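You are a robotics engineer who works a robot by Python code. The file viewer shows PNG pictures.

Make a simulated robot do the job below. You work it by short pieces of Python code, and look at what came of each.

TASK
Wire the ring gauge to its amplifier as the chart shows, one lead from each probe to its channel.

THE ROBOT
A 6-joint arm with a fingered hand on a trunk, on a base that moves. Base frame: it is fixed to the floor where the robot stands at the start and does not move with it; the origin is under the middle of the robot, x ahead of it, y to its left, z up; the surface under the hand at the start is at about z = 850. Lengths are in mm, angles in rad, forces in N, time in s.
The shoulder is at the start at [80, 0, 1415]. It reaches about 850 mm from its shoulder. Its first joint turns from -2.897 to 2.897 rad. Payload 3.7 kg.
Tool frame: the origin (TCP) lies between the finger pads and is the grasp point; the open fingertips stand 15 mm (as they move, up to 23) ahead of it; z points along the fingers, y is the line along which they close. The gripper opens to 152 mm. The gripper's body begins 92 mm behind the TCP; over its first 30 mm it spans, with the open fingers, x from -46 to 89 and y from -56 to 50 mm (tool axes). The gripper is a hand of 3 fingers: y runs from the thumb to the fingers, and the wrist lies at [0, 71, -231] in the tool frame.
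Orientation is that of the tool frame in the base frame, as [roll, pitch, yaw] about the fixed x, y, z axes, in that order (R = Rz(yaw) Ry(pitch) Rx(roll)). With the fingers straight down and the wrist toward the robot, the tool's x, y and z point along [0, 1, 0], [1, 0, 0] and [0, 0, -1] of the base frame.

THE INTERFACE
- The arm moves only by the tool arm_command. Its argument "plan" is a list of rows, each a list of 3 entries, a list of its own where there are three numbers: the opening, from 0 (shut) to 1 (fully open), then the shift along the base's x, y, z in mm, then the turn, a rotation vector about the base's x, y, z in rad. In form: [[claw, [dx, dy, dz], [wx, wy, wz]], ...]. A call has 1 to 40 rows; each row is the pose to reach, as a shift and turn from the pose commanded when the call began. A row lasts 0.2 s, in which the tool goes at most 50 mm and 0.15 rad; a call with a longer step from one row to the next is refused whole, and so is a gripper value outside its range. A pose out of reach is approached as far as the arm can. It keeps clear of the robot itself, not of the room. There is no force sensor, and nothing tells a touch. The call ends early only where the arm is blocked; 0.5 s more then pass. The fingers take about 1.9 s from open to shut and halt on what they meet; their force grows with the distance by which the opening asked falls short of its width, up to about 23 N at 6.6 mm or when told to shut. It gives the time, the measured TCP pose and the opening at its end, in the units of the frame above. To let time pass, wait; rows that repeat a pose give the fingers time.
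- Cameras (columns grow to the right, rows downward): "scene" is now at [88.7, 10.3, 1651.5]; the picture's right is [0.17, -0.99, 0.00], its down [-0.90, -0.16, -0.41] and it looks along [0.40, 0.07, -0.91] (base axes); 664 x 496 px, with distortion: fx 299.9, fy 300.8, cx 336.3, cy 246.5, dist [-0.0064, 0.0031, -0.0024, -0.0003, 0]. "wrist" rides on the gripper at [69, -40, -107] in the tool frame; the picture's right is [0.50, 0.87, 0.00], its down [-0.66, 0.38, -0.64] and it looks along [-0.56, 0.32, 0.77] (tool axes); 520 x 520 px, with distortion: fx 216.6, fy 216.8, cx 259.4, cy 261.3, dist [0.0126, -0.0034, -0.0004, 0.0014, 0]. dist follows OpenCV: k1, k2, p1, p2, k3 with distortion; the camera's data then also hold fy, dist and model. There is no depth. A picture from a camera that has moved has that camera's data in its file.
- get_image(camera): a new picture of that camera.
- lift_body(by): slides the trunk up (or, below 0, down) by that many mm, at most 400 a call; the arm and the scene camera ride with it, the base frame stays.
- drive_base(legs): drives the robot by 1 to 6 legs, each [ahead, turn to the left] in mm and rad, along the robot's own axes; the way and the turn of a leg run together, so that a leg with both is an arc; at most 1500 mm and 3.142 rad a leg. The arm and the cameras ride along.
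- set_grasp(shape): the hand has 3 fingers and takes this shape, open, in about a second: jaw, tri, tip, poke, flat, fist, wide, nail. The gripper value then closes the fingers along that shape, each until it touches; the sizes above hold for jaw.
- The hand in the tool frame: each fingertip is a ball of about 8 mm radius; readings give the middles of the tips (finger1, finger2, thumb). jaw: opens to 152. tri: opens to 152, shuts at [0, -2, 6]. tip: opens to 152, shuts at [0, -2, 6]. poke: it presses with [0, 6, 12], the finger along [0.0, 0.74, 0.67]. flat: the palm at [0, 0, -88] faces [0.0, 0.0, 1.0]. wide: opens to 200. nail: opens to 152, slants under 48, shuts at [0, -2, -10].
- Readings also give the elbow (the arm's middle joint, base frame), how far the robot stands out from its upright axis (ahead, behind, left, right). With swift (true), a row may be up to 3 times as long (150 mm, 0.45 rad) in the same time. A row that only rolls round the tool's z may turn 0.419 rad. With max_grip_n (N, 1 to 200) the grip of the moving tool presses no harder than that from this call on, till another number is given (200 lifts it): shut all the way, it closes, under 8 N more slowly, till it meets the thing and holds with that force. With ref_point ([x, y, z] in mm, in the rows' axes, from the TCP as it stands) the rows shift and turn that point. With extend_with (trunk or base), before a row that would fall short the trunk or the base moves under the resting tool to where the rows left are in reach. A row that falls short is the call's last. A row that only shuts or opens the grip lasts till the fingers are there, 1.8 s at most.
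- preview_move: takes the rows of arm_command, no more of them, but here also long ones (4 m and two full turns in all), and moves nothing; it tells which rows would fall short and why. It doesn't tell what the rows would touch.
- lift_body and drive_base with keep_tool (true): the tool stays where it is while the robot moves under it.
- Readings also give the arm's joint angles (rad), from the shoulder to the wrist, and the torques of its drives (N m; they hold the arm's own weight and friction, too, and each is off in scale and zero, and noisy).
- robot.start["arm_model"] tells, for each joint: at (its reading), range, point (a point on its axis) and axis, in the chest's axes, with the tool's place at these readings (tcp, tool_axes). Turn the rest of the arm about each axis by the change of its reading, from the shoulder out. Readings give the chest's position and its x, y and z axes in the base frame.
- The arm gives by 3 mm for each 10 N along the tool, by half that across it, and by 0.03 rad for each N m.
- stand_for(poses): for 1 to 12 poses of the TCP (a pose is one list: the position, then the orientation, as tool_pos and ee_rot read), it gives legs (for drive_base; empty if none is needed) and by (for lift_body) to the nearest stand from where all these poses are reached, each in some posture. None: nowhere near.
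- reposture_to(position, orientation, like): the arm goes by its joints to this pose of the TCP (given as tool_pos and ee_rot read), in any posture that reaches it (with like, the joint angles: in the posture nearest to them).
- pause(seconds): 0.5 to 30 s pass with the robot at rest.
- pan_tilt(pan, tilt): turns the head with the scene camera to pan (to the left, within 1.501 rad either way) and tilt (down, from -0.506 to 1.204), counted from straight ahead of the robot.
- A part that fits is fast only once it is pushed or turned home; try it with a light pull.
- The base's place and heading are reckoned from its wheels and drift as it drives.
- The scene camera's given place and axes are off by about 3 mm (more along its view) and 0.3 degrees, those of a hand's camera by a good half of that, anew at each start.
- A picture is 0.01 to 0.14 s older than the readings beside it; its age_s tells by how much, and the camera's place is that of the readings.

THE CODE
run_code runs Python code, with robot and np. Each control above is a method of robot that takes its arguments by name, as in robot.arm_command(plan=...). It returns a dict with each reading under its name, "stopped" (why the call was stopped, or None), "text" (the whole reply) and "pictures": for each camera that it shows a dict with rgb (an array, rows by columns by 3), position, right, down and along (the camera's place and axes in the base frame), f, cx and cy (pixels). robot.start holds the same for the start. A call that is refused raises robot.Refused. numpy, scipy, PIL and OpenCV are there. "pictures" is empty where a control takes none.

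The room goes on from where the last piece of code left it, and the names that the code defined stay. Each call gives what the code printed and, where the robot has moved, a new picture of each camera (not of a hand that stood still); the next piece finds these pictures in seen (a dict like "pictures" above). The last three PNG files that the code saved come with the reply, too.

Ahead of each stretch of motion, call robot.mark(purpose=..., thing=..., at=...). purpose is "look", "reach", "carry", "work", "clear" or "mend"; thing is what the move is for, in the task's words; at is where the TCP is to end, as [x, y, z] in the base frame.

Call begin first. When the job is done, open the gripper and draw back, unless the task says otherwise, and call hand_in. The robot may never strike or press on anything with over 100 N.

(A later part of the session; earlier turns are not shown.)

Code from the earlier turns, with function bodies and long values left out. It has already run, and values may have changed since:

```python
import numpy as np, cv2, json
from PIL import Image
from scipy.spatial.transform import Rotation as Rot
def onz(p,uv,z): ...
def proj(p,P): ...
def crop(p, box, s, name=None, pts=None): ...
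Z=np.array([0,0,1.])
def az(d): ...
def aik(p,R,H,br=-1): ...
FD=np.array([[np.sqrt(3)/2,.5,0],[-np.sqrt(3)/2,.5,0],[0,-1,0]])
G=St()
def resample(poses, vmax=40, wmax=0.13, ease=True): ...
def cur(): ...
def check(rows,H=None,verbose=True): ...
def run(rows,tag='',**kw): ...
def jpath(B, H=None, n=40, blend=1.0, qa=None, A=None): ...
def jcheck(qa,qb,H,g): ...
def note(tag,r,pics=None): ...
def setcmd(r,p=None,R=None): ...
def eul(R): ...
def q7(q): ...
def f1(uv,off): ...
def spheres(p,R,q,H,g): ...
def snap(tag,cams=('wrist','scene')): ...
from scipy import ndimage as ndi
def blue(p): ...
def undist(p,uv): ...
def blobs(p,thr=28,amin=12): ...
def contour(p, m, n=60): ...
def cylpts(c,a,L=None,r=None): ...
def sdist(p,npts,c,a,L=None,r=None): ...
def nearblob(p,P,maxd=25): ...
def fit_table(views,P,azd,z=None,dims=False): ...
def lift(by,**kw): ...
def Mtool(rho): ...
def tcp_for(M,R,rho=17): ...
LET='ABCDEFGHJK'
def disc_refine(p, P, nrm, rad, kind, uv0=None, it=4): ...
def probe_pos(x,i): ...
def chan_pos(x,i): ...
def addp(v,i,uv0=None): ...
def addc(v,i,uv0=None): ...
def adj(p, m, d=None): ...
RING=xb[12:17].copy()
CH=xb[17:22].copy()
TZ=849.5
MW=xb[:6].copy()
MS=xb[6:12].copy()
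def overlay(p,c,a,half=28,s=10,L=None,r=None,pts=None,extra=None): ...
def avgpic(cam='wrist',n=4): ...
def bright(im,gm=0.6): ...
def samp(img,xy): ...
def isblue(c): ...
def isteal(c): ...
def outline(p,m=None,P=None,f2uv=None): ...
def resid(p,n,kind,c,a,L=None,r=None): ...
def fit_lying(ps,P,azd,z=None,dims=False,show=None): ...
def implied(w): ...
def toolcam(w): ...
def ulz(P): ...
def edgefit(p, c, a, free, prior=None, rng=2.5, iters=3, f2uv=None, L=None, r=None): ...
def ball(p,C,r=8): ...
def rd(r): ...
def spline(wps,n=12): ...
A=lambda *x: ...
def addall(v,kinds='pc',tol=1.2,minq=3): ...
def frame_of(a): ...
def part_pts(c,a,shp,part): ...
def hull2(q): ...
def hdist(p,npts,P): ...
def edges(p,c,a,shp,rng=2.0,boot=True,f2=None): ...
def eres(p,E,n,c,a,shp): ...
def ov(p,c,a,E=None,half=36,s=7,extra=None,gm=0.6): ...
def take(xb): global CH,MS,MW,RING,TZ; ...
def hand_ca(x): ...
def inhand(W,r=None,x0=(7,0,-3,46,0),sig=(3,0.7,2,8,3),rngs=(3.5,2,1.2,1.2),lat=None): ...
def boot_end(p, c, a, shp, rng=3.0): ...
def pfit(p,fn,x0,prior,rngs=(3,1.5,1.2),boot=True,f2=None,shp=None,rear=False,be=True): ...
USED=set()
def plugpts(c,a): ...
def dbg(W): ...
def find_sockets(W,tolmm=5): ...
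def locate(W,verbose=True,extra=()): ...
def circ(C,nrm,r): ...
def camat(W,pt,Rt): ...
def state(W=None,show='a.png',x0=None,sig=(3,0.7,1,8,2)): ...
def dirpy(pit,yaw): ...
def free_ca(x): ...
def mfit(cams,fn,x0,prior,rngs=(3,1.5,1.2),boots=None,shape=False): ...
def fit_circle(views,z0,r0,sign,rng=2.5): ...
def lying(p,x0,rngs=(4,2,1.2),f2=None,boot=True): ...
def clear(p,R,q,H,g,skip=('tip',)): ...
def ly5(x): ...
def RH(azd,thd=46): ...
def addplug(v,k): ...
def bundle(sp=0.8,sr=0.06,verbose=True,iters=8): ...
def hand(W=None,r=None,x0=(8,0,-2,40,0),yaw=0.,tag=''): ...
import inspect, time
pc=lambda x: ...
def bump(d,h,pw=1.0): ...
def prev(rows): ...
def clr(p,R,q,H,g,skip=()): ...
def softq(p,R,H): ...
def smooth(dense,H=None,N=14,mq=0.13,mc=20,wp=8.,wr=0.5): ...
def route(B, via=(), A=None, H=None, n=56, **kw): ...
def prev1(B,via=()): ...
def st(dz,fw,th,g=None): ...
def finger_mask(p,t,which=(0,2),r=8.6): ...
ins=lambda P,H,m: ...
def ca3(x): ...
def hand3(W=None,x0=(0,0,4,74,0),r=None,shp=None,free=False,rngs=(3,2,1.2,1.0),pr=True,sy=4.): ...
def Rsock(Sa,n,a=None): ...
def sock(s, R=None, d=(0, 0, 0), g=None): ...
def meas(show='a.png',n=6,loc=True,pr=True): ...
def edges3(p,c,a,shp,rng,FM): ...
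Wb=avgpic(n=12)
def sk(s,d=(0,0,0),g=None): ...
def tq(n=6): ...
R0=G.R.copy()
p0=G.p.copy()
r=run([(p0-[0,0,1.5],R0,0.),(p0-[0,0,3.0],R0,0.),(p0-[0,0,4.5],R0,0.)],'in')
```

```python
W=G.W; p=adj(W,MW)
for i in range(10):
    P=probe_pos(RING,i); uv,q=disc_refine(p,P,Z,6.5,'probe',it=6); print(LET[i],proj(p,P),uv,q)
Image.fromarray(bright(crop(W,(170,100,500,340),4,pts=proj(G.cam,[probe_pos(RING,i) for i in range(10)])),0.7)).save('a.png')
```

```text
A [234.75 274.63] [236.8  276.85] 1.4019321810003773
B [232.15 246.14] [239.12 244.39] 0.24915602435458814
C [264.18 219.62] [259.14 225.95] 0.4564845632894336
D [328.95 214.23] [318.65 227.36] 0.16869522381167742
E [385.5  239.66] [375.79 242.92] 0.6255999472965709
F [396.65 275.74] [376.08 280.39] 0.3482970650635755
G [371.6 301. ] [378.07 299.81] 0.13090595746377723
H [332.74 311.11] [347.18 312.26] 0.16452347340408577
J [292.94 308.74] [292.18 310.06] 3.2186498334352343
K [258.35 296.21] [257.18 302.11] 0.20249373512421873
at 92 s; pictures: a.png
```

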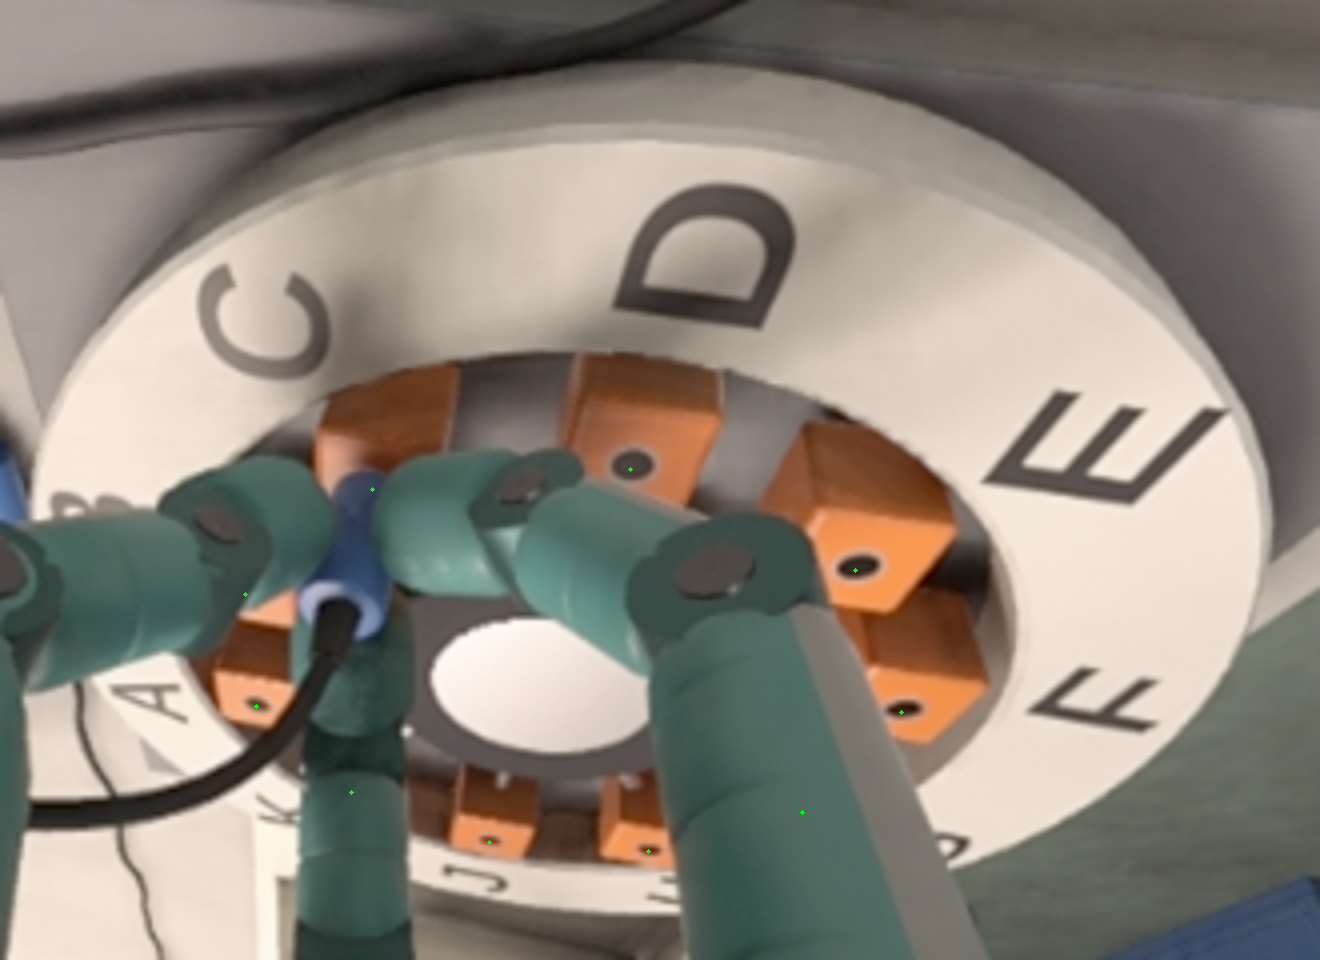

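```python
def hole(p,P,nrm,kd,srch=4.5):
    e1,e2=frame_of(nrm); st=0.25; r1,r2,r3=(2.3,3.9,5.0) if kd=='p' else (8.0,10.0,11.5); n=int((srch+r3+1)/st); g=np.arange(-n,n+1)*st; X,Y=np.meshgrid(g,g)
    Q=P+np.outer(X.ravel(),e1)+np.outer(Y.ravel(),e2)
    if ((Q-p['position'])@p['along']).min()<30: return None
    uv=proj(p,Q); h,w=p['rgb'].shape[:2]
    if uv.min()<1 or uv[:,0].max()>w-2 or uv[:,1].max()>h-2: return None
    col=np.dstack([ndi.map_coordinates(p['rgb'][...,k].astype(np.float32),[uv[:,1],uv[:,0]],order=1).reshape(X.shape) for k in range(3)]); v=col[...,0].copy()
    m=int(r3/st); kx,ky=X[n-m:n+m+1,n-m:n+m+1],Y[n-m:n+m+1,n-m:n+m+1]; rr=np.hypot(kx,ky); an=np.arctan2(ky,kx)
    F=lambda K,im=v: cv2.filter2D(im,-1,(K/K.sum()).astype(np.float32))
    sec=np.array([F((rr>r2)&(rr<=r3)&(np.cos(an-k*np.pi/6)>np.cos(np.pi/12))) for k in range(12)]); cen=F(rr<r1)
    sc=(sec.min(0)-cen)/(np.median(sec,0)+5); sc[np.hypot(X,Y)>srch]=-9; i,j=np.unravel_index(sc.argmax(),sc.shape)
    if sc[i,j]<(0.17 if kd=='p' else 0.12) or sec[:,i,j].min()<0.72*np.median(sec[:,i,j]): return None
    c=np.array([X[i,j],Y[i,j]])
    for it in range(6):
        dx,dy=X-c[0],Y-c[1]; r_=np.hypot(dx,dy); rim=(r_>r2)&(r_<=r3)
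        co=np.linalg.lstsq(np.c_[np.ones(rim.sum()),dx[rim],dy[rim]],v[rim],rcond=None)[0]; u=v/(co[0]+co[1]*dx+co[2]*dy)
        lo=np.percentile(u[r_<r1],30 if kd=='p' else 55); wt=np.clip(((1-u)/(1-lo+1e-6)-0.2)/0.6,0,1)*(r_<=r2+0.5)
        if wt.sum()<5: return None
        c=np.array([(wt*X).sum(),(wt*Y).sum()])/wt.sum()
    rc=col[rim].mean(0); area=np.sqrt(wt.sum()*st*st/np.pi)
    if kd=='p' and (rc[0]<1.15*rc[2] or not 2.3<area<3.9): return None
    if kd=='c' and (isteal(rc)>0.08 or not 8<area<10): return None
    return proj(p,P+e1*c[0]+e2*c[1]),sc[i,j],area
def find_sockets(W,tolmm=4.5):
    p=adj(W,MW); obs=[]
    for kd in 'pc':
        for i in range(10):
            if (kd,i) in USED: continue
            P=probe_pos(RING,i) if kd=='p' else chan_pos(CH,i); nrm=Z if kd=='p' else -az(CH[4]); v=p['position']-P
            if np.linalg.norm(v)>340 or v@nrm<0.25*np.linalg.norm(v): continue
            o=hole(p,P,nrm,kd,tolmm)
            if o is not None: obs.append((kd,i,P,o[0]))
    return obs
for W_ in (Wb,W):
    pt,Rt=locate(W_); cam=camat(W_,pt,Rt); print([(o[0]+str(o[1]),(proj(cam,o[2])-o[3]).round(2).tolist()) for o in G.obs])
e=meas()
```

```text
locate ['p0', 'p2', 'p3', 'p4', 'p5', 'p7', 'p8'] d [ 1.04 -0.05 -0.45] sd [0.2  0.16 0.25] res 0.31 tool-cmd [-4.1  -2.7  18.54]
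[('p0', [0.12, -0.05]), ('p2', [-0.31, -0.15]), ('p3', [0.09, 0.04]), ('p4', [0.05, 0.09]), ('p5', [-0.16, 0.04]), ('p7', [0.17, -0.01]), ('p8', [0.04, -0.06])]
locate ['p0', 'p3', 'p4', 'p7', 'p8', 'c3', 'c4', 'c5'] d [-0.36 -0.86 -0.86] sd [0.2  0.11 0.2 ] res 0.19 tool-cmd [-2.53 -2.03  5.21]
[('p0', [0.11, 0.15]), ('p3', [-0.1, 0.09]), ('p4', [-0.03, -0.03]), ('p7', [0.1, -0.05]), ('p8', [0.17, 0.02]), ('c3', [0.01, -0.04]), ('c4', [0.01, 0.01]), ('c5', [-0.07, -0.19])]
  x3 [ 0.55 -0.25  2.15 72.6  -4.74] res 0.35 n 56/37 tipdist [12.19 12.62 12.53] pin tip [ 7.6  -2.21 28.49] 
locate ['p0', 'p3', 'p4', 'p7', 'p8', 'c3', 'c4', 'c5'] d [-0.36 -0.86 -0.86] sd [0.2  0.11 0.2 ] res 0.19 tool-cmd [-2.53 -2.03  5.21]
  tip-socket [-0.8  -0.78 -5.19] axis off 1.5 deg [-0.02 -0.01 -1.  ]
at 92 s; pictures: a.png
```

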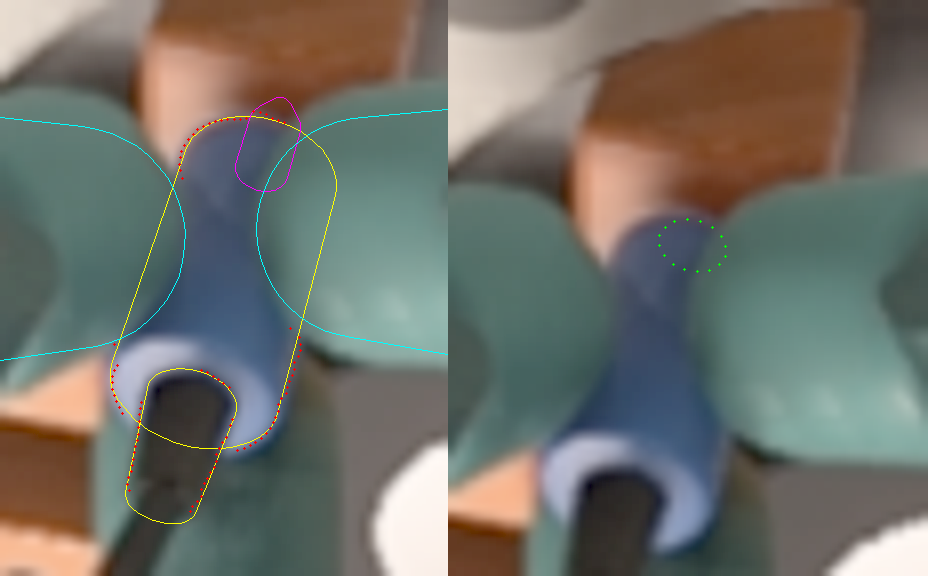

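```python
p0=G.p.copy()
r=run([(p0+[0.5,0.4,-1.0],R0,0.),(p0+[0.9,0.7,-2.0],R0,0.),(p0+[1.0,0.8,-3.2],R0,0.)],'in',max_grip_n=19); rd(r); e=meas()
```

```text
in t 93.1 pos [457.4 237.9 916.1] err [-1.96 -3.19  3.56] rot err [ 0.29 -0.    0.33] gap 13.2 H 1425.1 q [-0.67  0.16  1.69 -0.57 -1.27 -1.94]
   tips [[11.6, -1.1, 3.3], [-5.1, 10.4, 4.8], [-6.0, -10.8, 4.7]] pinch 21.3 gap 13.2 tq [1.6, 6.16, 1.79, 1.93, 0.06, 0.59, 0.2]
  x3 [ 0.63 -0.39  1.58 72.01 -4.06] res 0.26 n 52/37 tipdist [11.27 11.72 12.2 ] pin tip [ 7.74 -2.02 27.89] 
locate ['p4', 'p7', 'p8', 'c3', 'c4'] d [ 0.66 -1.17  0.38] sd [0.28 0.13 0.24] res 0.06 tool-cmd [-2.77 -2.62  4.29]
  tip-socket [-0.49 -0.7  -8.76] axis off 2.4 deg [-0.04 -0.01 -1.  ]
at 93 s; pictures: scene, wrist, a.png
```

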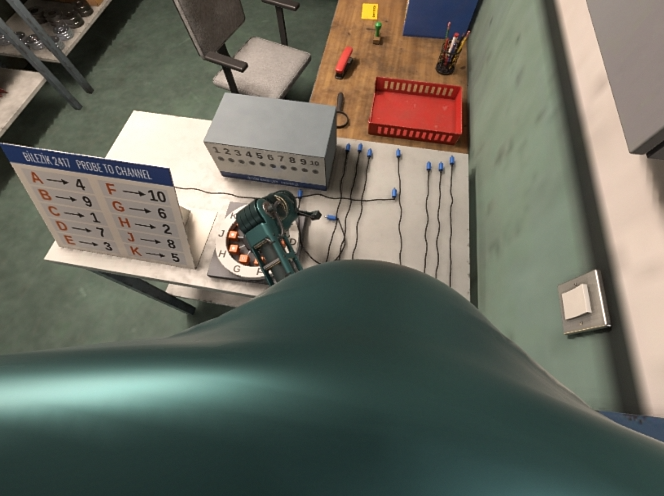

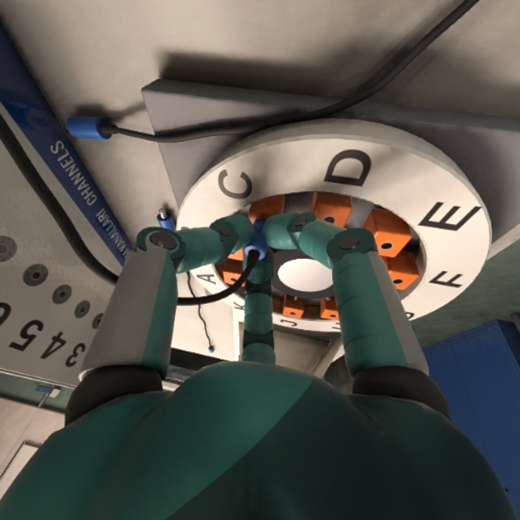

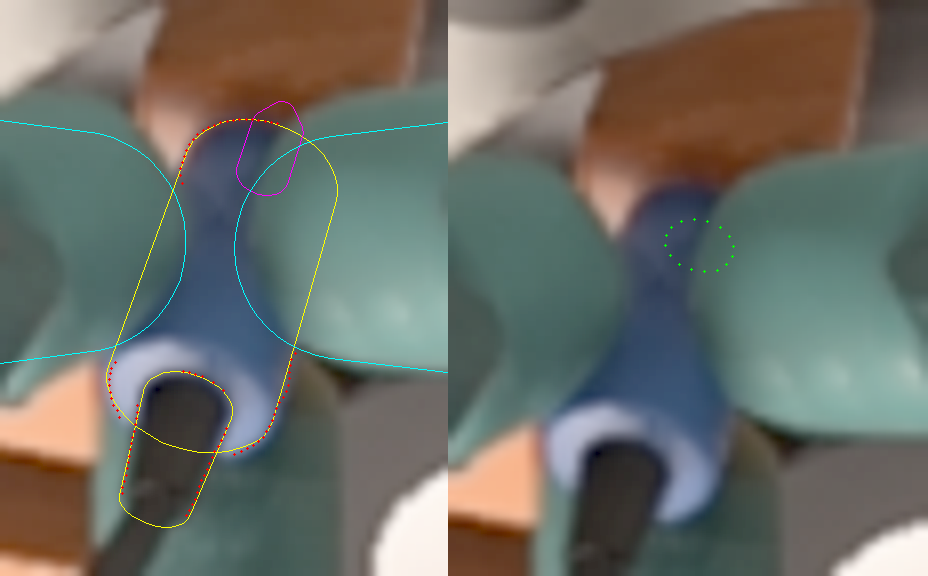

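```python
p0=G.p.copy()
r=run([(p0+[0.1,0.2,-0.8],R0,0.),(p0+[0.2,0.4,-1.6],R0,0.)],'home'); rd(r); e=meas(); im0=G.im
p0=G.p.copy()
r=run([(p0+[-0.4,-0.4,3],R0,0.),(p0+[-0.9,-0.9,6],R0,0.),(p0+[-1.1,-1.1,7.8],R0,0.)],'pull'); rd(r); e=meas()
Image.fromarray(np.vstack([im0,G.im])).save('a.png')
```

```text
home t 93.7 pos [457.5 238.2 915.9] err [-2.06 -3.29  4.96] rot err [0.23 0.14 0.19] gap 13.3 H 1425.8 q [-0.67  0.16  1.68 -0.57 -1.27 -1.94]
   tips [[11.6, -1.1, 3.3], [-5.1, 10.4, 4.8], [-6.0, -10.8, 4.7]] pinch 21.3 gap 13.3 tq [0.78, 6.67, 1.56, 0.69, 0.18, 1.1, 0.3]
  x3 [ 0.75 -0.39  1.44 71.98 -4.31] res 0.22 n 52/36 tipdist [11.16 11.75 12.27] pin tip [ 7.82 -2.11 27.75] 
locate ['p4', 'p7', 'p8', 'c3', 'c4'] d [ 0.67 -1.24  0.48] sd [0.28 0.13 0.24] res 0.09 tool-cmd [-2.89 -2.83  5.74]
  tip-socket [-0.43 -0.68 -8.81] axis off 2.4 deg [-0.04 -0.02 -1.  ]
pull t 94.8 pos [457.1 238.9 918.5] err [-1.36 -1.49 -0.24] rot err [-0.07  0.46  0.29] gap 12.9 H 1426.1 q [-0.67  0.16  1.7  -0.57 -1.29 -1.95]
   tips [[13.1, -0.4, 5.0], [-5.5, 9.9, 6.0], [-6.7, -11.2, 5.0]] pinch 21.2 gap 12.9 tq [1.0, 10.19, 1.77, 5.77, -0.76, 1.53, 0.31]
  x3 [ 0.95 -0.82  2.18 73.36 -3.84] res 0.23 n 55/36 tipdist [11.91 12.22 12.75] pin tip [ 7.71 -2.41 28.64] 
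locate ['p4', 'p7', 'p8', 'c3', 'c4'] d [ 0.68 -1.15  0.06] sd [0.3  0.13 0.24] res 0.10 tool-cmd [-2.17 -1.78 -1.  ]
  tip-socket [-0.54 -0.79 -8.59] axis off 1.6 deg [-0.03  0.   -1.  ]
at 95 s; pictures: scene, wrist, a.png
```

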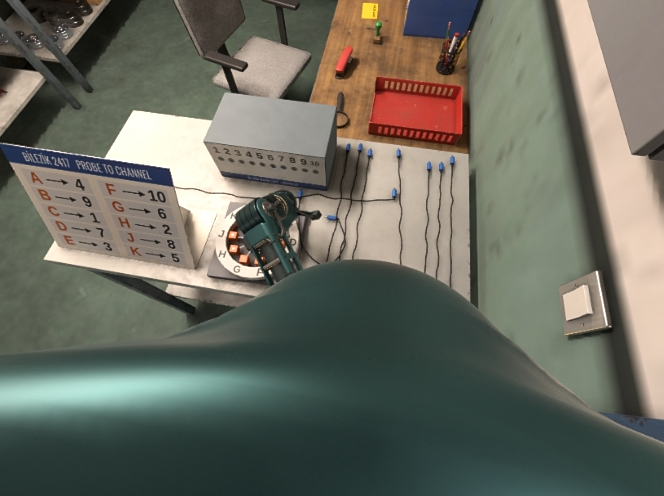

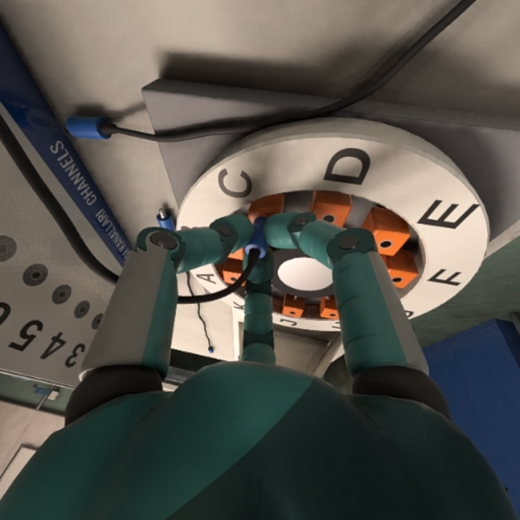

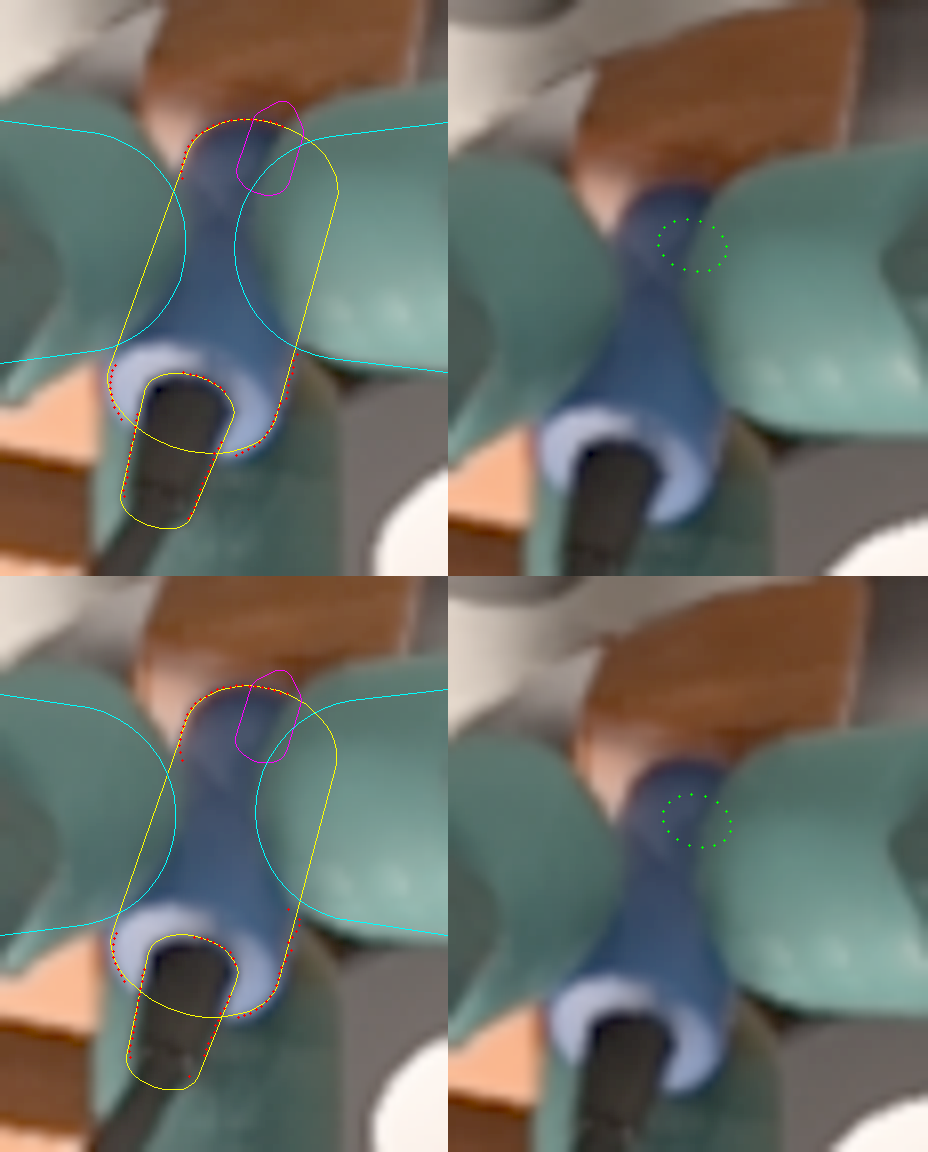

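```python
BIAS=G.Rt.T@np.array([0.5,0.75,0]); print('bias tool',BIAS,ulz(BIAS))
USED.add(('p',2))
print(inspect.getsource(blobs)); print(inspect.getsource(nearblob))
def scene(n=4):
    S=adj(avgpic('scene',n),MS); G.Sc=S; return S
S=scene()
for b in blobs(S): print(b)
Image.fromarray(bright(crop(S,(190,120,480,290),5),0.9)).save('a.png')
```

```text
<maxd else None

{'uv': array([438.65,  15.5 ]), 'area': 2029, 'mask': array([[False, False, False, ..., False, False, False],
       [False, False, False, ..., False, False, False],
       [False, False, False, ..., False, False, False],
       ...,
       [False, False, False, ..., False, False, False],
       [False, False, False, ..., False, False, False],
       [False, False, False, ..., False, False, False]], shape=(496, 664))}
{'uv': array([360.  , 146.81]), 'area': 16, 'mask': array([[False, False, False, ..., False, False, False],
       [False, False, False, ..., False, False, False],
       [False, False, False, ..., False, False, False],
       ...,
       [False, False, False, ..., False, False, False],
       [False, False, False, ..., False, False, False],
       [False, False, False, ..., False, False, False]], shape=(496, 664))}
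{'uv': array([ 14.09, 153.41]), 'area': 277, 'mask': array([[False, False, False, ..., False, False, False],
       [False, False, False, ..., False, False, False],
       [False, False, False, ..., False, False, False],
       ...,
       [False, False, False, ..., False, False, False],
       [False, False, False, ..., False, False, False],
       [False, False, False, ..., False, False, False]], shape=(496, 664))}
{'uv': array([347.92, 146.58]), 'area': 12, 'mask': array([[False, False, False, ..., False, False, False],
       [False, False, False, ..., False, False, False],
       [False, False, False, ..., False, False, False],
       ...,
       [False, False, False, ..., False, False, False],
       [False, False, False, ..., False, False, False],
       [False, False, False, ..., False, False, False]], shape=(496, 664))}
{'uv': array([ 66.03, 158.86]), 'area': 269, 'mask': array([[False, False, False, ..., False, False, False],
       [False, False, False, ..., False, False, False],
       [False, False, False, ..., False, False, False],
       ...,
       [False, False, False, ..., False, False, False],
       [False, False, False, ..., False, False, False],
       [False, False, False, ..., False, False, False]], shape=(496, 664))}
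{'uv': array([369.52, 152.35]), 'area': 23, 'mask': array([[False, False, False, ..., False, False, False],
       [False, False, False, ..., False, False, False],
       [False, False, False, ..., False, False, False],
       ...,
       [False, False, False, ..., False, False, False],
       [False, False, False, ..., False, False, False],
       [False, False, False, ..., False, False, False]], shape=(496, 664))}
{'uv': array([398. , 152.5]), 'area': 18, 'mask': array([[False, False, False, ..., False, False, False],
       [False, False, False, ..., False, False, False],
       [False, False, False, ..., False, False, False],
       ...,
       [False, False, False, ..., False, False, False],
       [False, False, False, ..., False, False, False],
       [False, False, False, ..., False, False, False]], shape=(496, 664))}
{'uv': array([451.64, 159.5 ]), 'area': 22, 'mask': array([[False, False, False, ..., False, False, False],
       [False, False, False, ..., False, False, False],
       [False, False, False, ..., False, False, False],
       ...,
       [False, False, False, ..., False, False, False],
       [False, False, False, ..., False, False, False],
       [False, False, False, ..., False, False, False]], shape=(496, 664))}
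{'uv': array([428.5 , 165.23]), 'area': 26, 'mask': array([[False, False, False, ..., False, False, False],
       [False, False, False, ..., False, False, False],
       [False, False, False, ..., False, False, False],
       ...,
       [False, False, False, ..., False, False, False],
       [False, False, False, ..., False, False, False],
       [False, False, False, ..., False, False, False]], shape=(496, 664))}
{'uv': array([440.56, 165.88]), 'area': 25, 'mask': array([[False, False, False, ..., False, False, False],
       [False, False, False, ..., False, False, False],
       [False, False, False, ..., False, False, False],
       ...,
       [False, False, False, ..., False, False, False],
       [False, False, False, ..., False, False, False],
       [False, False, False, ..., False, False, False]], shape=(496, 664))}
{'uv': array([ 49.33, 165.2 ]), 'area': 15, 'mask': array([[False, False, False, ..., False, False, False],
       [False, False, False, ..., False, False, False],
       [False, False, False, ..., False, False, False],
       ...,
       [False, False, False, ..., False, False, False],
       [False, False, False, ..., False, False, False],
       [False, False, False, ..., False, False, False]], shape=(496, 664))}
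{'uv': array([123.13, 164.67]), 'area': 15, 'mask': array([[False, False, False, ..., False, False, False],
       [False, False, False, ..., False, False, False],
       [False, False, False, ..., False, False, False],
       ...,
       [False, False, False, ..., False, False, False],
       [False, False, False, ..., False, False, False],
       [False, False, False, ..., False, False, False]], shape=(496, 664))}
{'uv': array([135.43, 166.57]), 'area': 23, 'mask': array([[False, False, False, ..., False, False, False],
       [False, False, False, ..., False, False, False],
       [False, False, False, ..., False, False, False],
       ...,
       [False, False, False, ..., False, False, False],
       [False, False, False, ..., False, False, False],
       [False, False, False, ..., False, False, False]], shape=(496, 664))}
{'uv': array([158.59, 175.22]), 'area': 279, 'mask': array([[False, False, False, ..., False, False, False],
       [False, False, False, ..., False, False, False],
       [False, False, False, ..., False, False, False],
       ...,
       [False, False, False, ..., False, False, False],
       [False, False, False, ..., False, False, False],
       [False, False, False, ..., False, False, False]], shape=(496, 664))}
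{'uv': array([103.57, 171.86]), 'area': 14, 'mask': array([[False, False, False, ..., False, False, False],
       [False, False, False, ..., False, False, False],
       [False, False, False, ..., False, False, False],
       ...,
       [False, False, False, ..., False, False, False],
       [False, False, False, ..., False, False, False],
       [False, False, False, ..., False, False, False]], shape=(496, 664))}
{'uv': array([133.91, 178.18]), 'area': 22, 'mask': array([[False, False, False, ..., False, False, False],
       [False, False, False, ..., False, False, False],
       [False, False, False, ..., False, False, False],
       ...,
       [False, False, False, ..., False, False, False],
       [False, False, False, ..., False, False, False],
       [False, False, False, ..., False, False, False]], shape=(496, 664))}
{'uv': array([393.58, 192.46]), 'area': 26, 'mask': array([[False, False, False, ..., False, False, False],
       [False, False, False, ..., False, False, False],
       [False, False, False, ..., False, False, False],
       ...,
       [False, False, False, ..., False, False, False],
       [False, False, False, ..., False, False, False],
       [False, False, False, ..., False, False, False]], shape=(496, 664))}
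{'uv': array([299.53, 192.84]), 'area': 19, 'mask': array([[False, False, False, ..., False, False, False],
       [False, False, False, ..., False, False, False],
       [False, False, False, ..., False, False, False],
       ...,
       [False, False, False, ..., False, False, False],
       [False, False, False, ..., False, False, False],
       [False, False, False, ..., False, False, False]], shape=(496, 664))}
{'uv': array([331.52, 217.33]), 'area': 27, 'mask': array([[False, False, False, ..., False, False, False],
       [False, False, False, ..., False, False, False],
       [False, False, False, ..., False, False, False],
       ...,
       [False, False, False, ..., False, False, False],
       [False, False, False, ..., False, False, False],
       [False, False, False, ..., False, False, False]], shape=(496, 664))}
at 95 s; pictures: a.png
```

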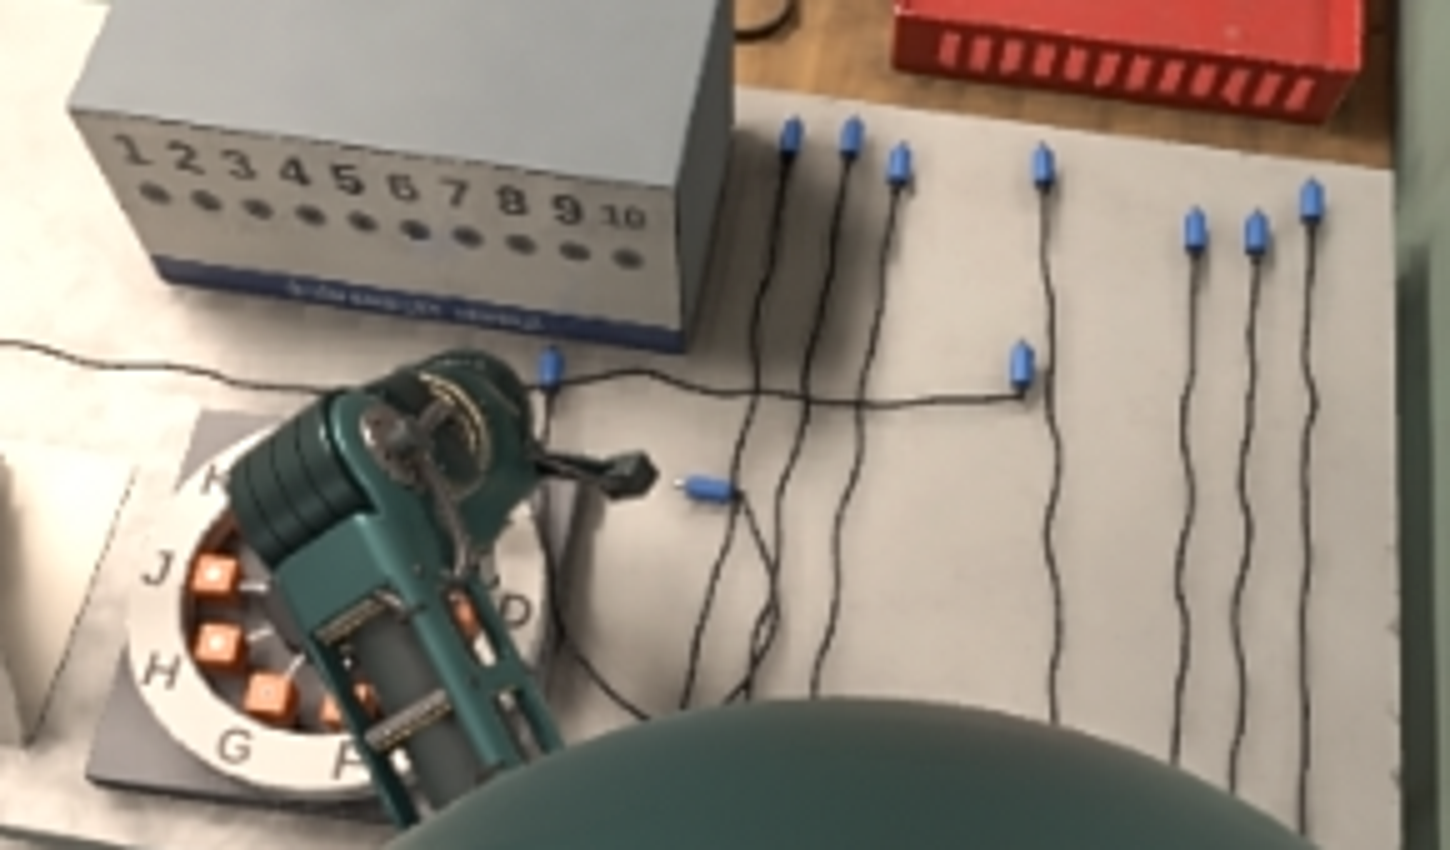

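```python
def plugs(S,verbose=True):
    out=[]
    for b in blobs(S):
        if not 8<b['area']<60: continue
        P=onz(S,b['uv'],TZ+7)
        if not (240<P[0]<860 and -330<P[1]<800) or (P[1]>420 and P[0]<640 and b['uv'][0]<180): continue
        v,u=np.nonzero(b['mask']); Q=np.array([onz(S,(x,y),TZ+7)[:2] for x,y in zip(u,v)]); w,V=np.linalg.eigh(np.cov(Q.T)); a=np.degrees(np.arctan2(V[1,1],V[0,1]))
        out.append((P[0],P[1],(a+90)%180-90))
        if verbose: print('  px',b['uv'].round(1),'at %.0f %.0f az %.0f'%out[-1])
    return out
pl=plugs(S)
print('cord5',onz(S,(190+1050/5-.5,120+365/5-.5),TZ+2.4),onz(S,(190+1047/5-.5,120+400/5-.5),TZ+2.4))
for a_ in (-10,0,10):
  for H in (1390,1426):
    R=RH(a_,47); print(a_,H,'%.2f'%aik(tcp_for([622,-48,858],R),R,H)[1])
for H in (1340,1380,1426):
  s=''
  for roll in (-30,0,30,60,90):
    Sa=az(CH[4]); n=Rot.from_rotvec(Sa*np.radians(roll)).apply(Z); R=Rsock(Sa,n); s+=' | roll %d:'%roll
    for i in (0,1,2,4,7,9):
        p=chan_pos(CH,i)+Sa*12-R@plugpts(G.c,G.a); s+=' %.2f'%aik(p,R,H)[1]
  print(H,s)
```

```text
px [360.  146.8] at 819 54 az 8
  px [347.9 146.6] at 813 95 az 4
  px [369.5 152.3] at 801 19 az -1
  px [398.  152.5] at 817 -76 az 4
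  px [451.6 159.5] at 817 -255 az -2
  px [428.5 165.2] at 780 -180 az 1
  px [440.6 165.9] at 784 -219 az -3
  px [393.6 192.5] at 654 -76 az 3
  px [299.5 192.8] at 603 217 az 1
  px [331.5 217.3] at 533 102 az -89
cord5 [660.63 -95.01 853.14] [634.23 -95.4  853.14]
-10 1390 0.73
-10 1426 0.65
0 1390 0.61
0 1426 0.54
10 1390 0.50
10 1426 0.40
1340  | roll -30: -0.22 0.07 0.29 0.71 0.89 0.88 | roll 0: 0.20 0.41 0.62 0.99 0.94 0.83 | roll 30: 0.30 0.49 0.67 0.99 0.98 0.91 | roll 60: -0.26 -0.19 -0.03 0.39 0.83 0.97 | roll 90: -0.38 -0.21 -0.06 -0.22 0.05 0.24
1380  | roll -30: -0.41 -0.18 0.08 0.49 1.00 1.03 | roll 0: -0.06 0.20 0.39 0.75 1.08 0.97 | roll 30: -0.08 -0.19 0.42 0.73 1.07 1.06 | roll 60: -0.22 -0.05 -0.12 0.17 0.60 0.79 | roll 90: -0.66 -0.50 -0.35 -0.09 0.00 0.18
1426  | roll -30: -0.65 -0.43 -0.23 0.21 0.70 0.95 | roll 0: -0.32 -0.13 0.11 0.45 0.86 1.04 | roll 30: -0.28 -0.10 -0.10 0.40 0.72 0.85 | roll 60: -0.54 -0.38 -0.23 0.01 0.34 0.44 | roll 90: -1.00 -0.84 -0.70 -0.46 -0.20 -0.10
at 95 s; pictures: none, as the robot has not moved
```

```python
def pickpose(x,y,a_,dz,g,th=47,back=6.5):
    R=RH(a_,th); return (tcp_for(np.array([x,y,857.5+dz])-back*az(a_),R,17),R,g)
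def withdraw(n,up,g=0.2,dn=26,du=42):
    p,R,g0=cur(); return [(p,R,0.12),(p,R,g),(p+n*dn*0.15+up*du*0.25,R,g),(p+n*dn*0.5+up*du*0.6,R,g),(p+n*dn+up*du,R,g)]
w=withdraw(az(-145),Z); B=pickpose(654,-76,3,24,0.14)
d=route(B,via=[(430,130,995),(540,-40,960)],A=w[-1]); rows=resample(d,vmax=42,wmax=0.14); check(w+rows)
robot.mark(purpose='clear',thing='plug in probe C',at=w[-1][0].tolist()); r=run(w,'let go')
robot.mark(purpose='reach',thing='free plug of the lead from probe C',at=pickpose(654,-76,3,0,0.14)[0].tolist()); r=run(rows,'hover'); rd(r)
def look(x0,boot=True):
    W=avgpic(); G.W=W; cam=adj(W,MW); pt,Rt=implied(W); f2=proj(toolcam(W),FD[1]*(8+77.5*G.g)+[0,0,6])
    b=nearblob(cam,proj(cam,[x0[0],x0[1],TZ+6.8])) if False else None
    x,e,E,im=lying(cam,x0,rngs=(7,4,2,1.2),f2=f2,boot=boot); print('  lying',x,'res %.2f n %d'%(e,len(E)),'implied-cmd',pt-G.p); G.pt=pt; G.xl=x
    return x,im
x,im=look([654,-76,3]); Image.fromarray(im).save('a.png')
```

```text
rows 33 margin 0.26 max dq 0.12 q end [ 0.33  0.51  0.93  0.72 -1.36  0.29] {'table': (26, 'knuck', 32), 'plate': (36, 'knuck', 1), 'ring': (15, 'knuck', 1), 'p2': (17, 'knuck', 0)}
let go t 97.3 pos [434.6 224.2 960.7] err [-2.57 -1.28 -0.04] rot err [0.1  0.14 0.29] gap 30.3 H 1426.3 q [-0.67  0.11  1.93 -0.55 -1.44 -2.04]
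hover t 103.3 pos [647.1 -77.8 892.1] err [-1.6  -1.52  0.09] rot err [-0.14 -0.06 -0.11] gap 21.4 H 1426.3 q [ 0.33  0.5   0.94  0.72 -1.36  0.29]
   tips [[19.8, 0.1, 5.6], [-9.6, 17.9, 6.2], [-9.4, -16.3, 7.3]] pinch 34.2 gap 21.4 tq [0.2, 10.97, 2.09, 4.07, 0.9, 0.28, 0.14]
  lying [653.78 -84.51   2.31] res 0.19 n 84 implied-cmd [-1.81 -1.99  0.24]
at 103 s; pictures: scene, wrist, a.png
```

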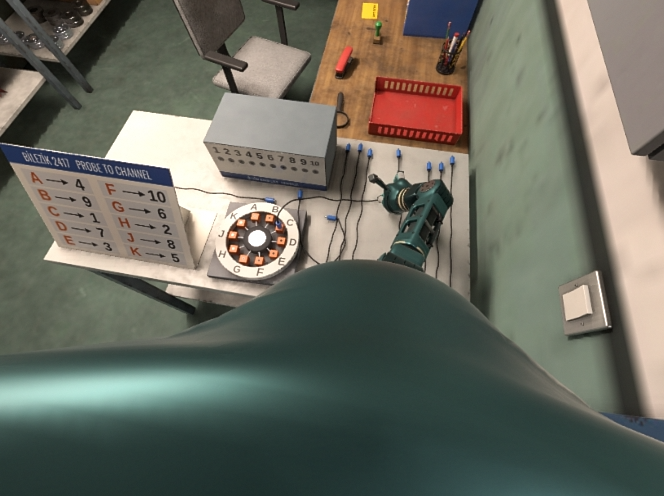

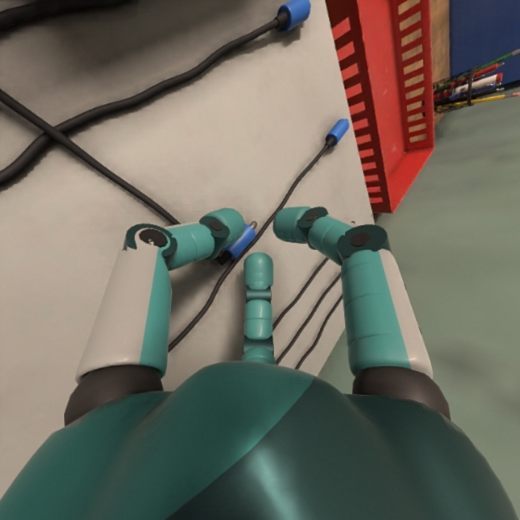

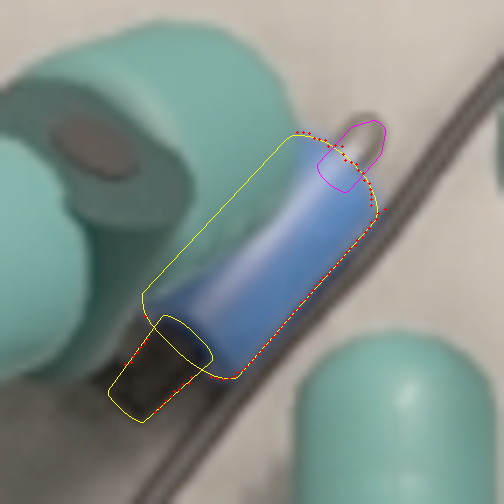

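```python
W=G.W; cam=adj(W,MW); g_=W['rgb'].astype(float).mean(2)
for X in range(615,700,8):
    ys=np.arange(-104,-88,0.2); uv=proj(cam,np.c_[np.full(len(ys),X),ys,np.full(len(ys),TZ+2)]); v=ndi.map_coordinates(g_,[uv[:,1],uv[:,0]],order=1)
    dk=ys[v<(v.min()+np.median(v[:15]))/2]; print(X,'dark from %.1f to %.1f'%(dk.min(),dk.max()),end=' | ')
Image.fromarray(np.hstack([bright(crop(W,(190,190,300,300),6),0.7),bright(crop(scene(),(240,160,350,270),6),0.8)])).save('a.png')
```

```text
615 dark from -103.6 to -100.8 | 623 dark from -101.8 to -88.2 | 631 dark from -100.2 to -88.2 | 639 dark from -99.4 to -88.2 | 647 dark from -99.0 to -88.2 | 655 dark from -98.4 to -94.8 | 663 dark from -99.0 to -91.2 | 671 dark from -98.8 to -91.6 | 679 dark from -98.0 to -93.2 | 687 dark from -96.6 to -92.0 | 695 dark from -99.6 to -92.6 |
at 103 s; pictures: a.png
```

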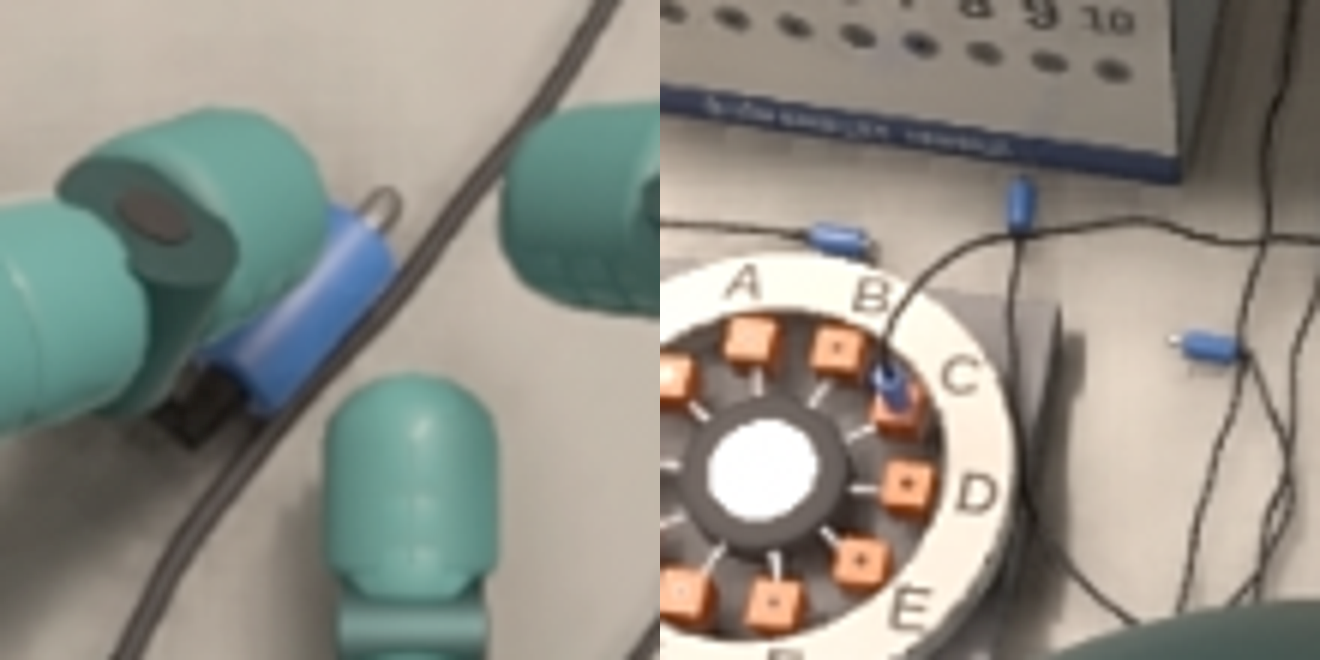

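```python
def grab(x,g0=0.16,lat=0.,back=6.5,th=47,zt=857.5,off=None,F=4.5,lifts=(4,10,17)):
    off=(G.pt-G.p) if off is None else off; off=off.copy(); off[2]=(off[2]+G.r['tool_pos'][2]-G.p[2])/2
    R=RH(x[2],th); M=np.array([x[0],x[1],zt])-back*az(x[2])-off; L=az(x[2]+90)
    P=lambda g,dz=0,l=0.:(tcp_for(M+Z*dz+L*l,R,max(8+77.5*g,14.8)),R,g)
    run([P(g0,13,lat),P(g0,6,lat),P(g0,2,lat),P(g0,0.5,lat)],'down')
    gs=[g for g in (g0-0.04,g0-0.08) if g>0.095]+[0.072]
    r=run([P(g,0,lat*0.5) for g in gs]+[P(0.072)]*2,'pinch',max_grip_n=F); rd(r); G.Wp=avgpic(n=2)
    r=run([P(0.072,dz) for dz in lifts],'lift'); rd(r); return r
robot.mark(purpose='reach',thing='free plug of the lead from probe C',at=pickpose(*x,0,0.14)[0].tolist())
r=grab(x,g0=0.19,lat=-1.5)
def hand2(x0=(7,0,-2.5,45,0)):
    W=avgpic(); x,im=hand(W,x0=x0); return x,im
hx,im=hand2(); Image.fromarray(np.hstack([im,bright(crop(G.Wp,(200,180,326,306),4),0.6),bright(crop(G.W,(200,180,326,306),4),0.6)])).save('a.png')
```

```text
down t 104.5 pos [651.1 -85.2 872.5] err [-1.2  -1.05  2.06] rot err [-0.02 -0.26  0.2 ] gap 28.1 H 1426.3 q [ 0.34  0.56  0.75  0.74 -1.26  0.19]
pinch t 106.0 pos [647.6 -83.8 868.4] err [-1.94 -1.04  1.36] rot err [-0.11 -0.11  0.18] gap 22.3 H 1427.3 q [ 0.34  0.55  0.75  0.74 -1.26  0.19]
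   tips [[11.9, -0.0, 3.0], [-7.2, 13.2, 3.8], [-7.8, -12.8, 3.4]] pinch 26.0 gap 22.3 tq [0.46, 10.39, 1.87, 3.15, 0.63, -0.07, 0.22]
lift t 107.1 pos [647.9 -84.  883.7] err [-1.64 -1.24 -0.34] rot err [-0.13  0.11  0.17] gap 18.4 H 1426.4 q [ 0.34  0.52  0.88  0.72 -1.33  0.26]
   tips [[12.9, 0.3, 4.5], [-6.9, 12.4, 5.1], [-7.2, -13.1, 5.5]] pinch 25.6 gap 18.4 tq [0.87, 11.07, 1.61, 4.51, 1.01, 0.46, 0.06]
    hx [10.05 -0.2  -2.49 37.04  0.01] res 0.40 n 12 delta -3.5 tip [15.78 -0.19 27.  ]
at 107 s; pictures: scene, wrist, a.png
```

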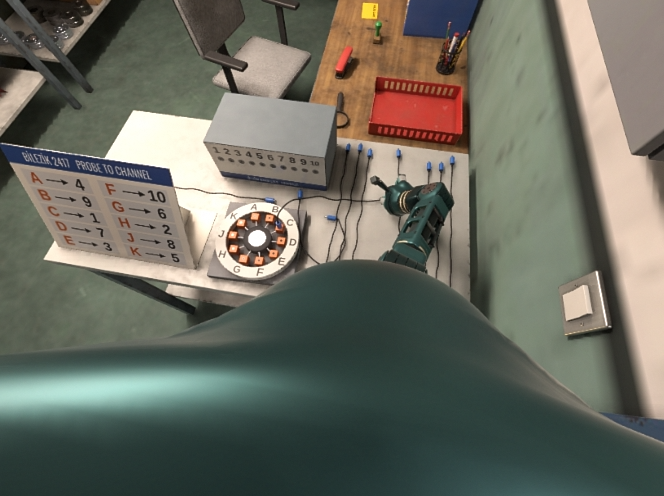

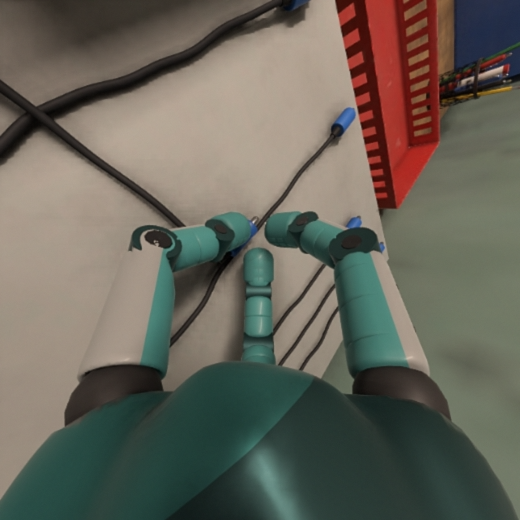

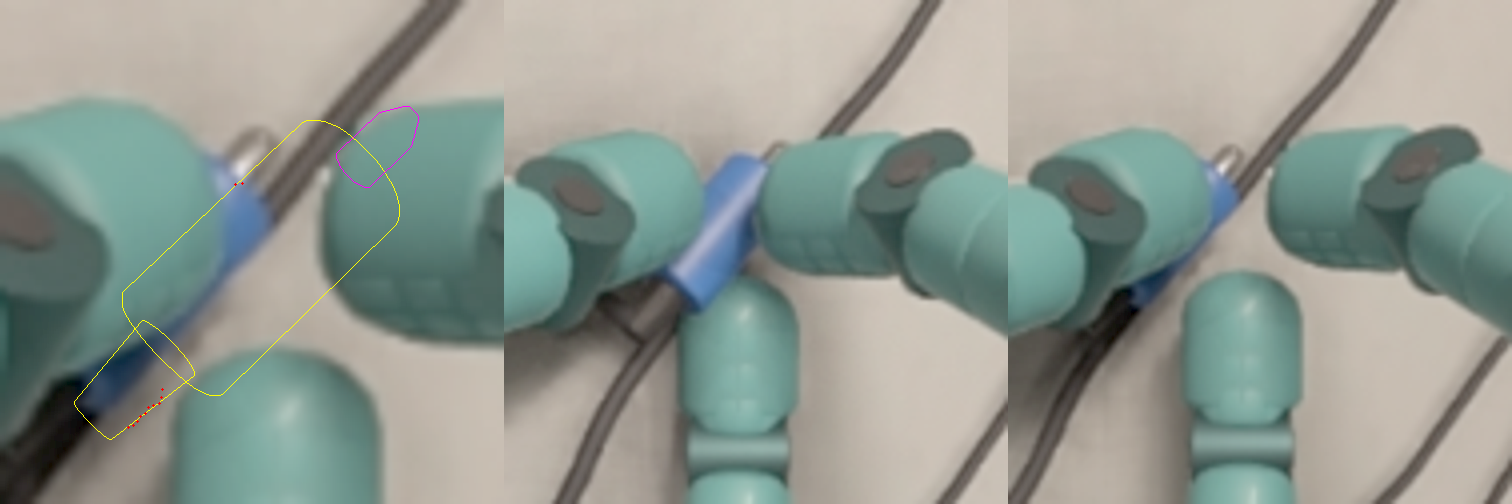

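```python
x,im=look(x); W=G.W; cam=adj(W,MW)
Image.fromarray(np.hstack([im,bright(crop(W,(190,190,274,274),6),0.7)])).save('a.png')
```

```text
lying [651.85 -84.02   1.09] res 0.24 n 59 implied-cmd [-1.92 -2.36 -1.57]
at 107 s; pictures: a.png
```

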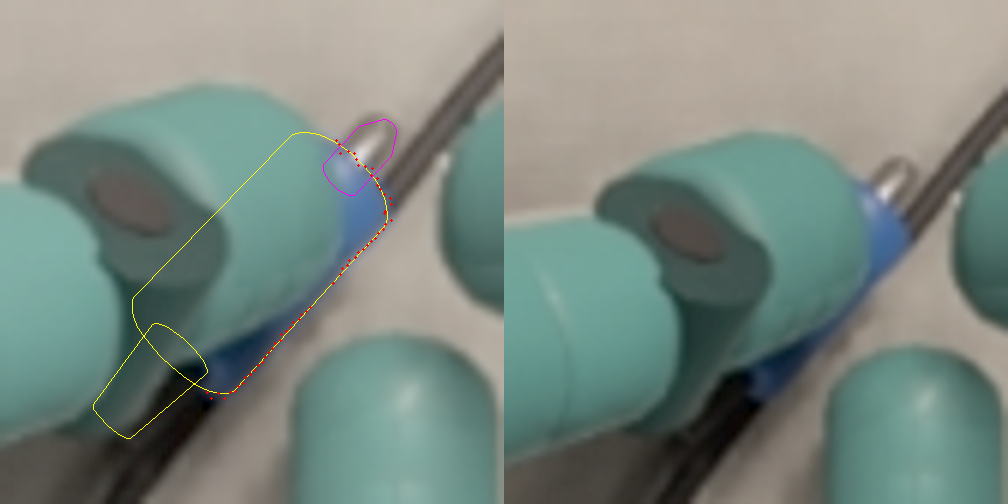

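```python
def down(x,g0=0.15,lat=0.,back=6.5,th=47,zt=857.7,off=None,F=4.5,first=(13,6,2,0),gc=0.072):
    off=(G.pt-G.p) if off is None else off; off=off.copy(); off[2]=(off[2]+G.r['tool_pos'][2]-G.p[2])/2
    R=RH(x[2],th); M=np.array([x[0],x[1],zt])-back*az(x[2])-off+az(x[2]+90)*lat
    G.P=P=lambda g,dz=0:(tcp_for(M+Z*dz,R,16),R,g)
    r=run([P(g0,dz) for dz in first]+[P(gc)]*3,'pinch',max_grip_n=F); rd(r)
    for k in range(3):
        if r['finger_gap']<=16.8: break
        r=robot.pause(seconds=0.7); G.r=r; rd(r)
    G.Wp=avgpic(n=3); return r
def up(lifts=(4,10,17)):
    r=run([G.P(G.g,dz) for dz in lifts],'lift'); rd(r); return r
robot.mark(purpose='mend',thing='free plug of the lead from probe C, second try',at=pickpose(*x,0,0.14)[0].tolist())
r=down(x,g0=0.15,lat=-0.5,first=(16,11,6,2,0),off=np.array([-1.9,-2.2,-0.3]))
hx,im=hand(G.Wp,x0=(7,0,-2.5,45,0)); Image.fromarray(np.hstack([im,bright(crop(G.Wp,(200,180,326,306),4),0.6)])).save('a.png')
```

```text
pinch t 109.4 pos [647.  -82.4 869. ] err [-1.11  0.02  0.83] rot err [-0.07 -0.15  0.13] gap 13.1 H 1425.2 q [ 0.34  0.53  0.79  0.74 -1.26  0.23]
   tips [[8.8, -0.6, 3.2], [-7.0, 13.1, 6.1], [-7.2, -11.8, 5.6]] pinch 24.8 gap 13.1 tq [1.02, 10.82, 2.5, 3.01, 0.51, 0.4, 0.19]
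    hx [ 7.    0.25 -1.74 48.7  -0.04] res 0.18 n 35 delta -2.4 tip [ 9.6   0.23 28.56]
at 109 s; pictures: scene, wrist, a.png
```

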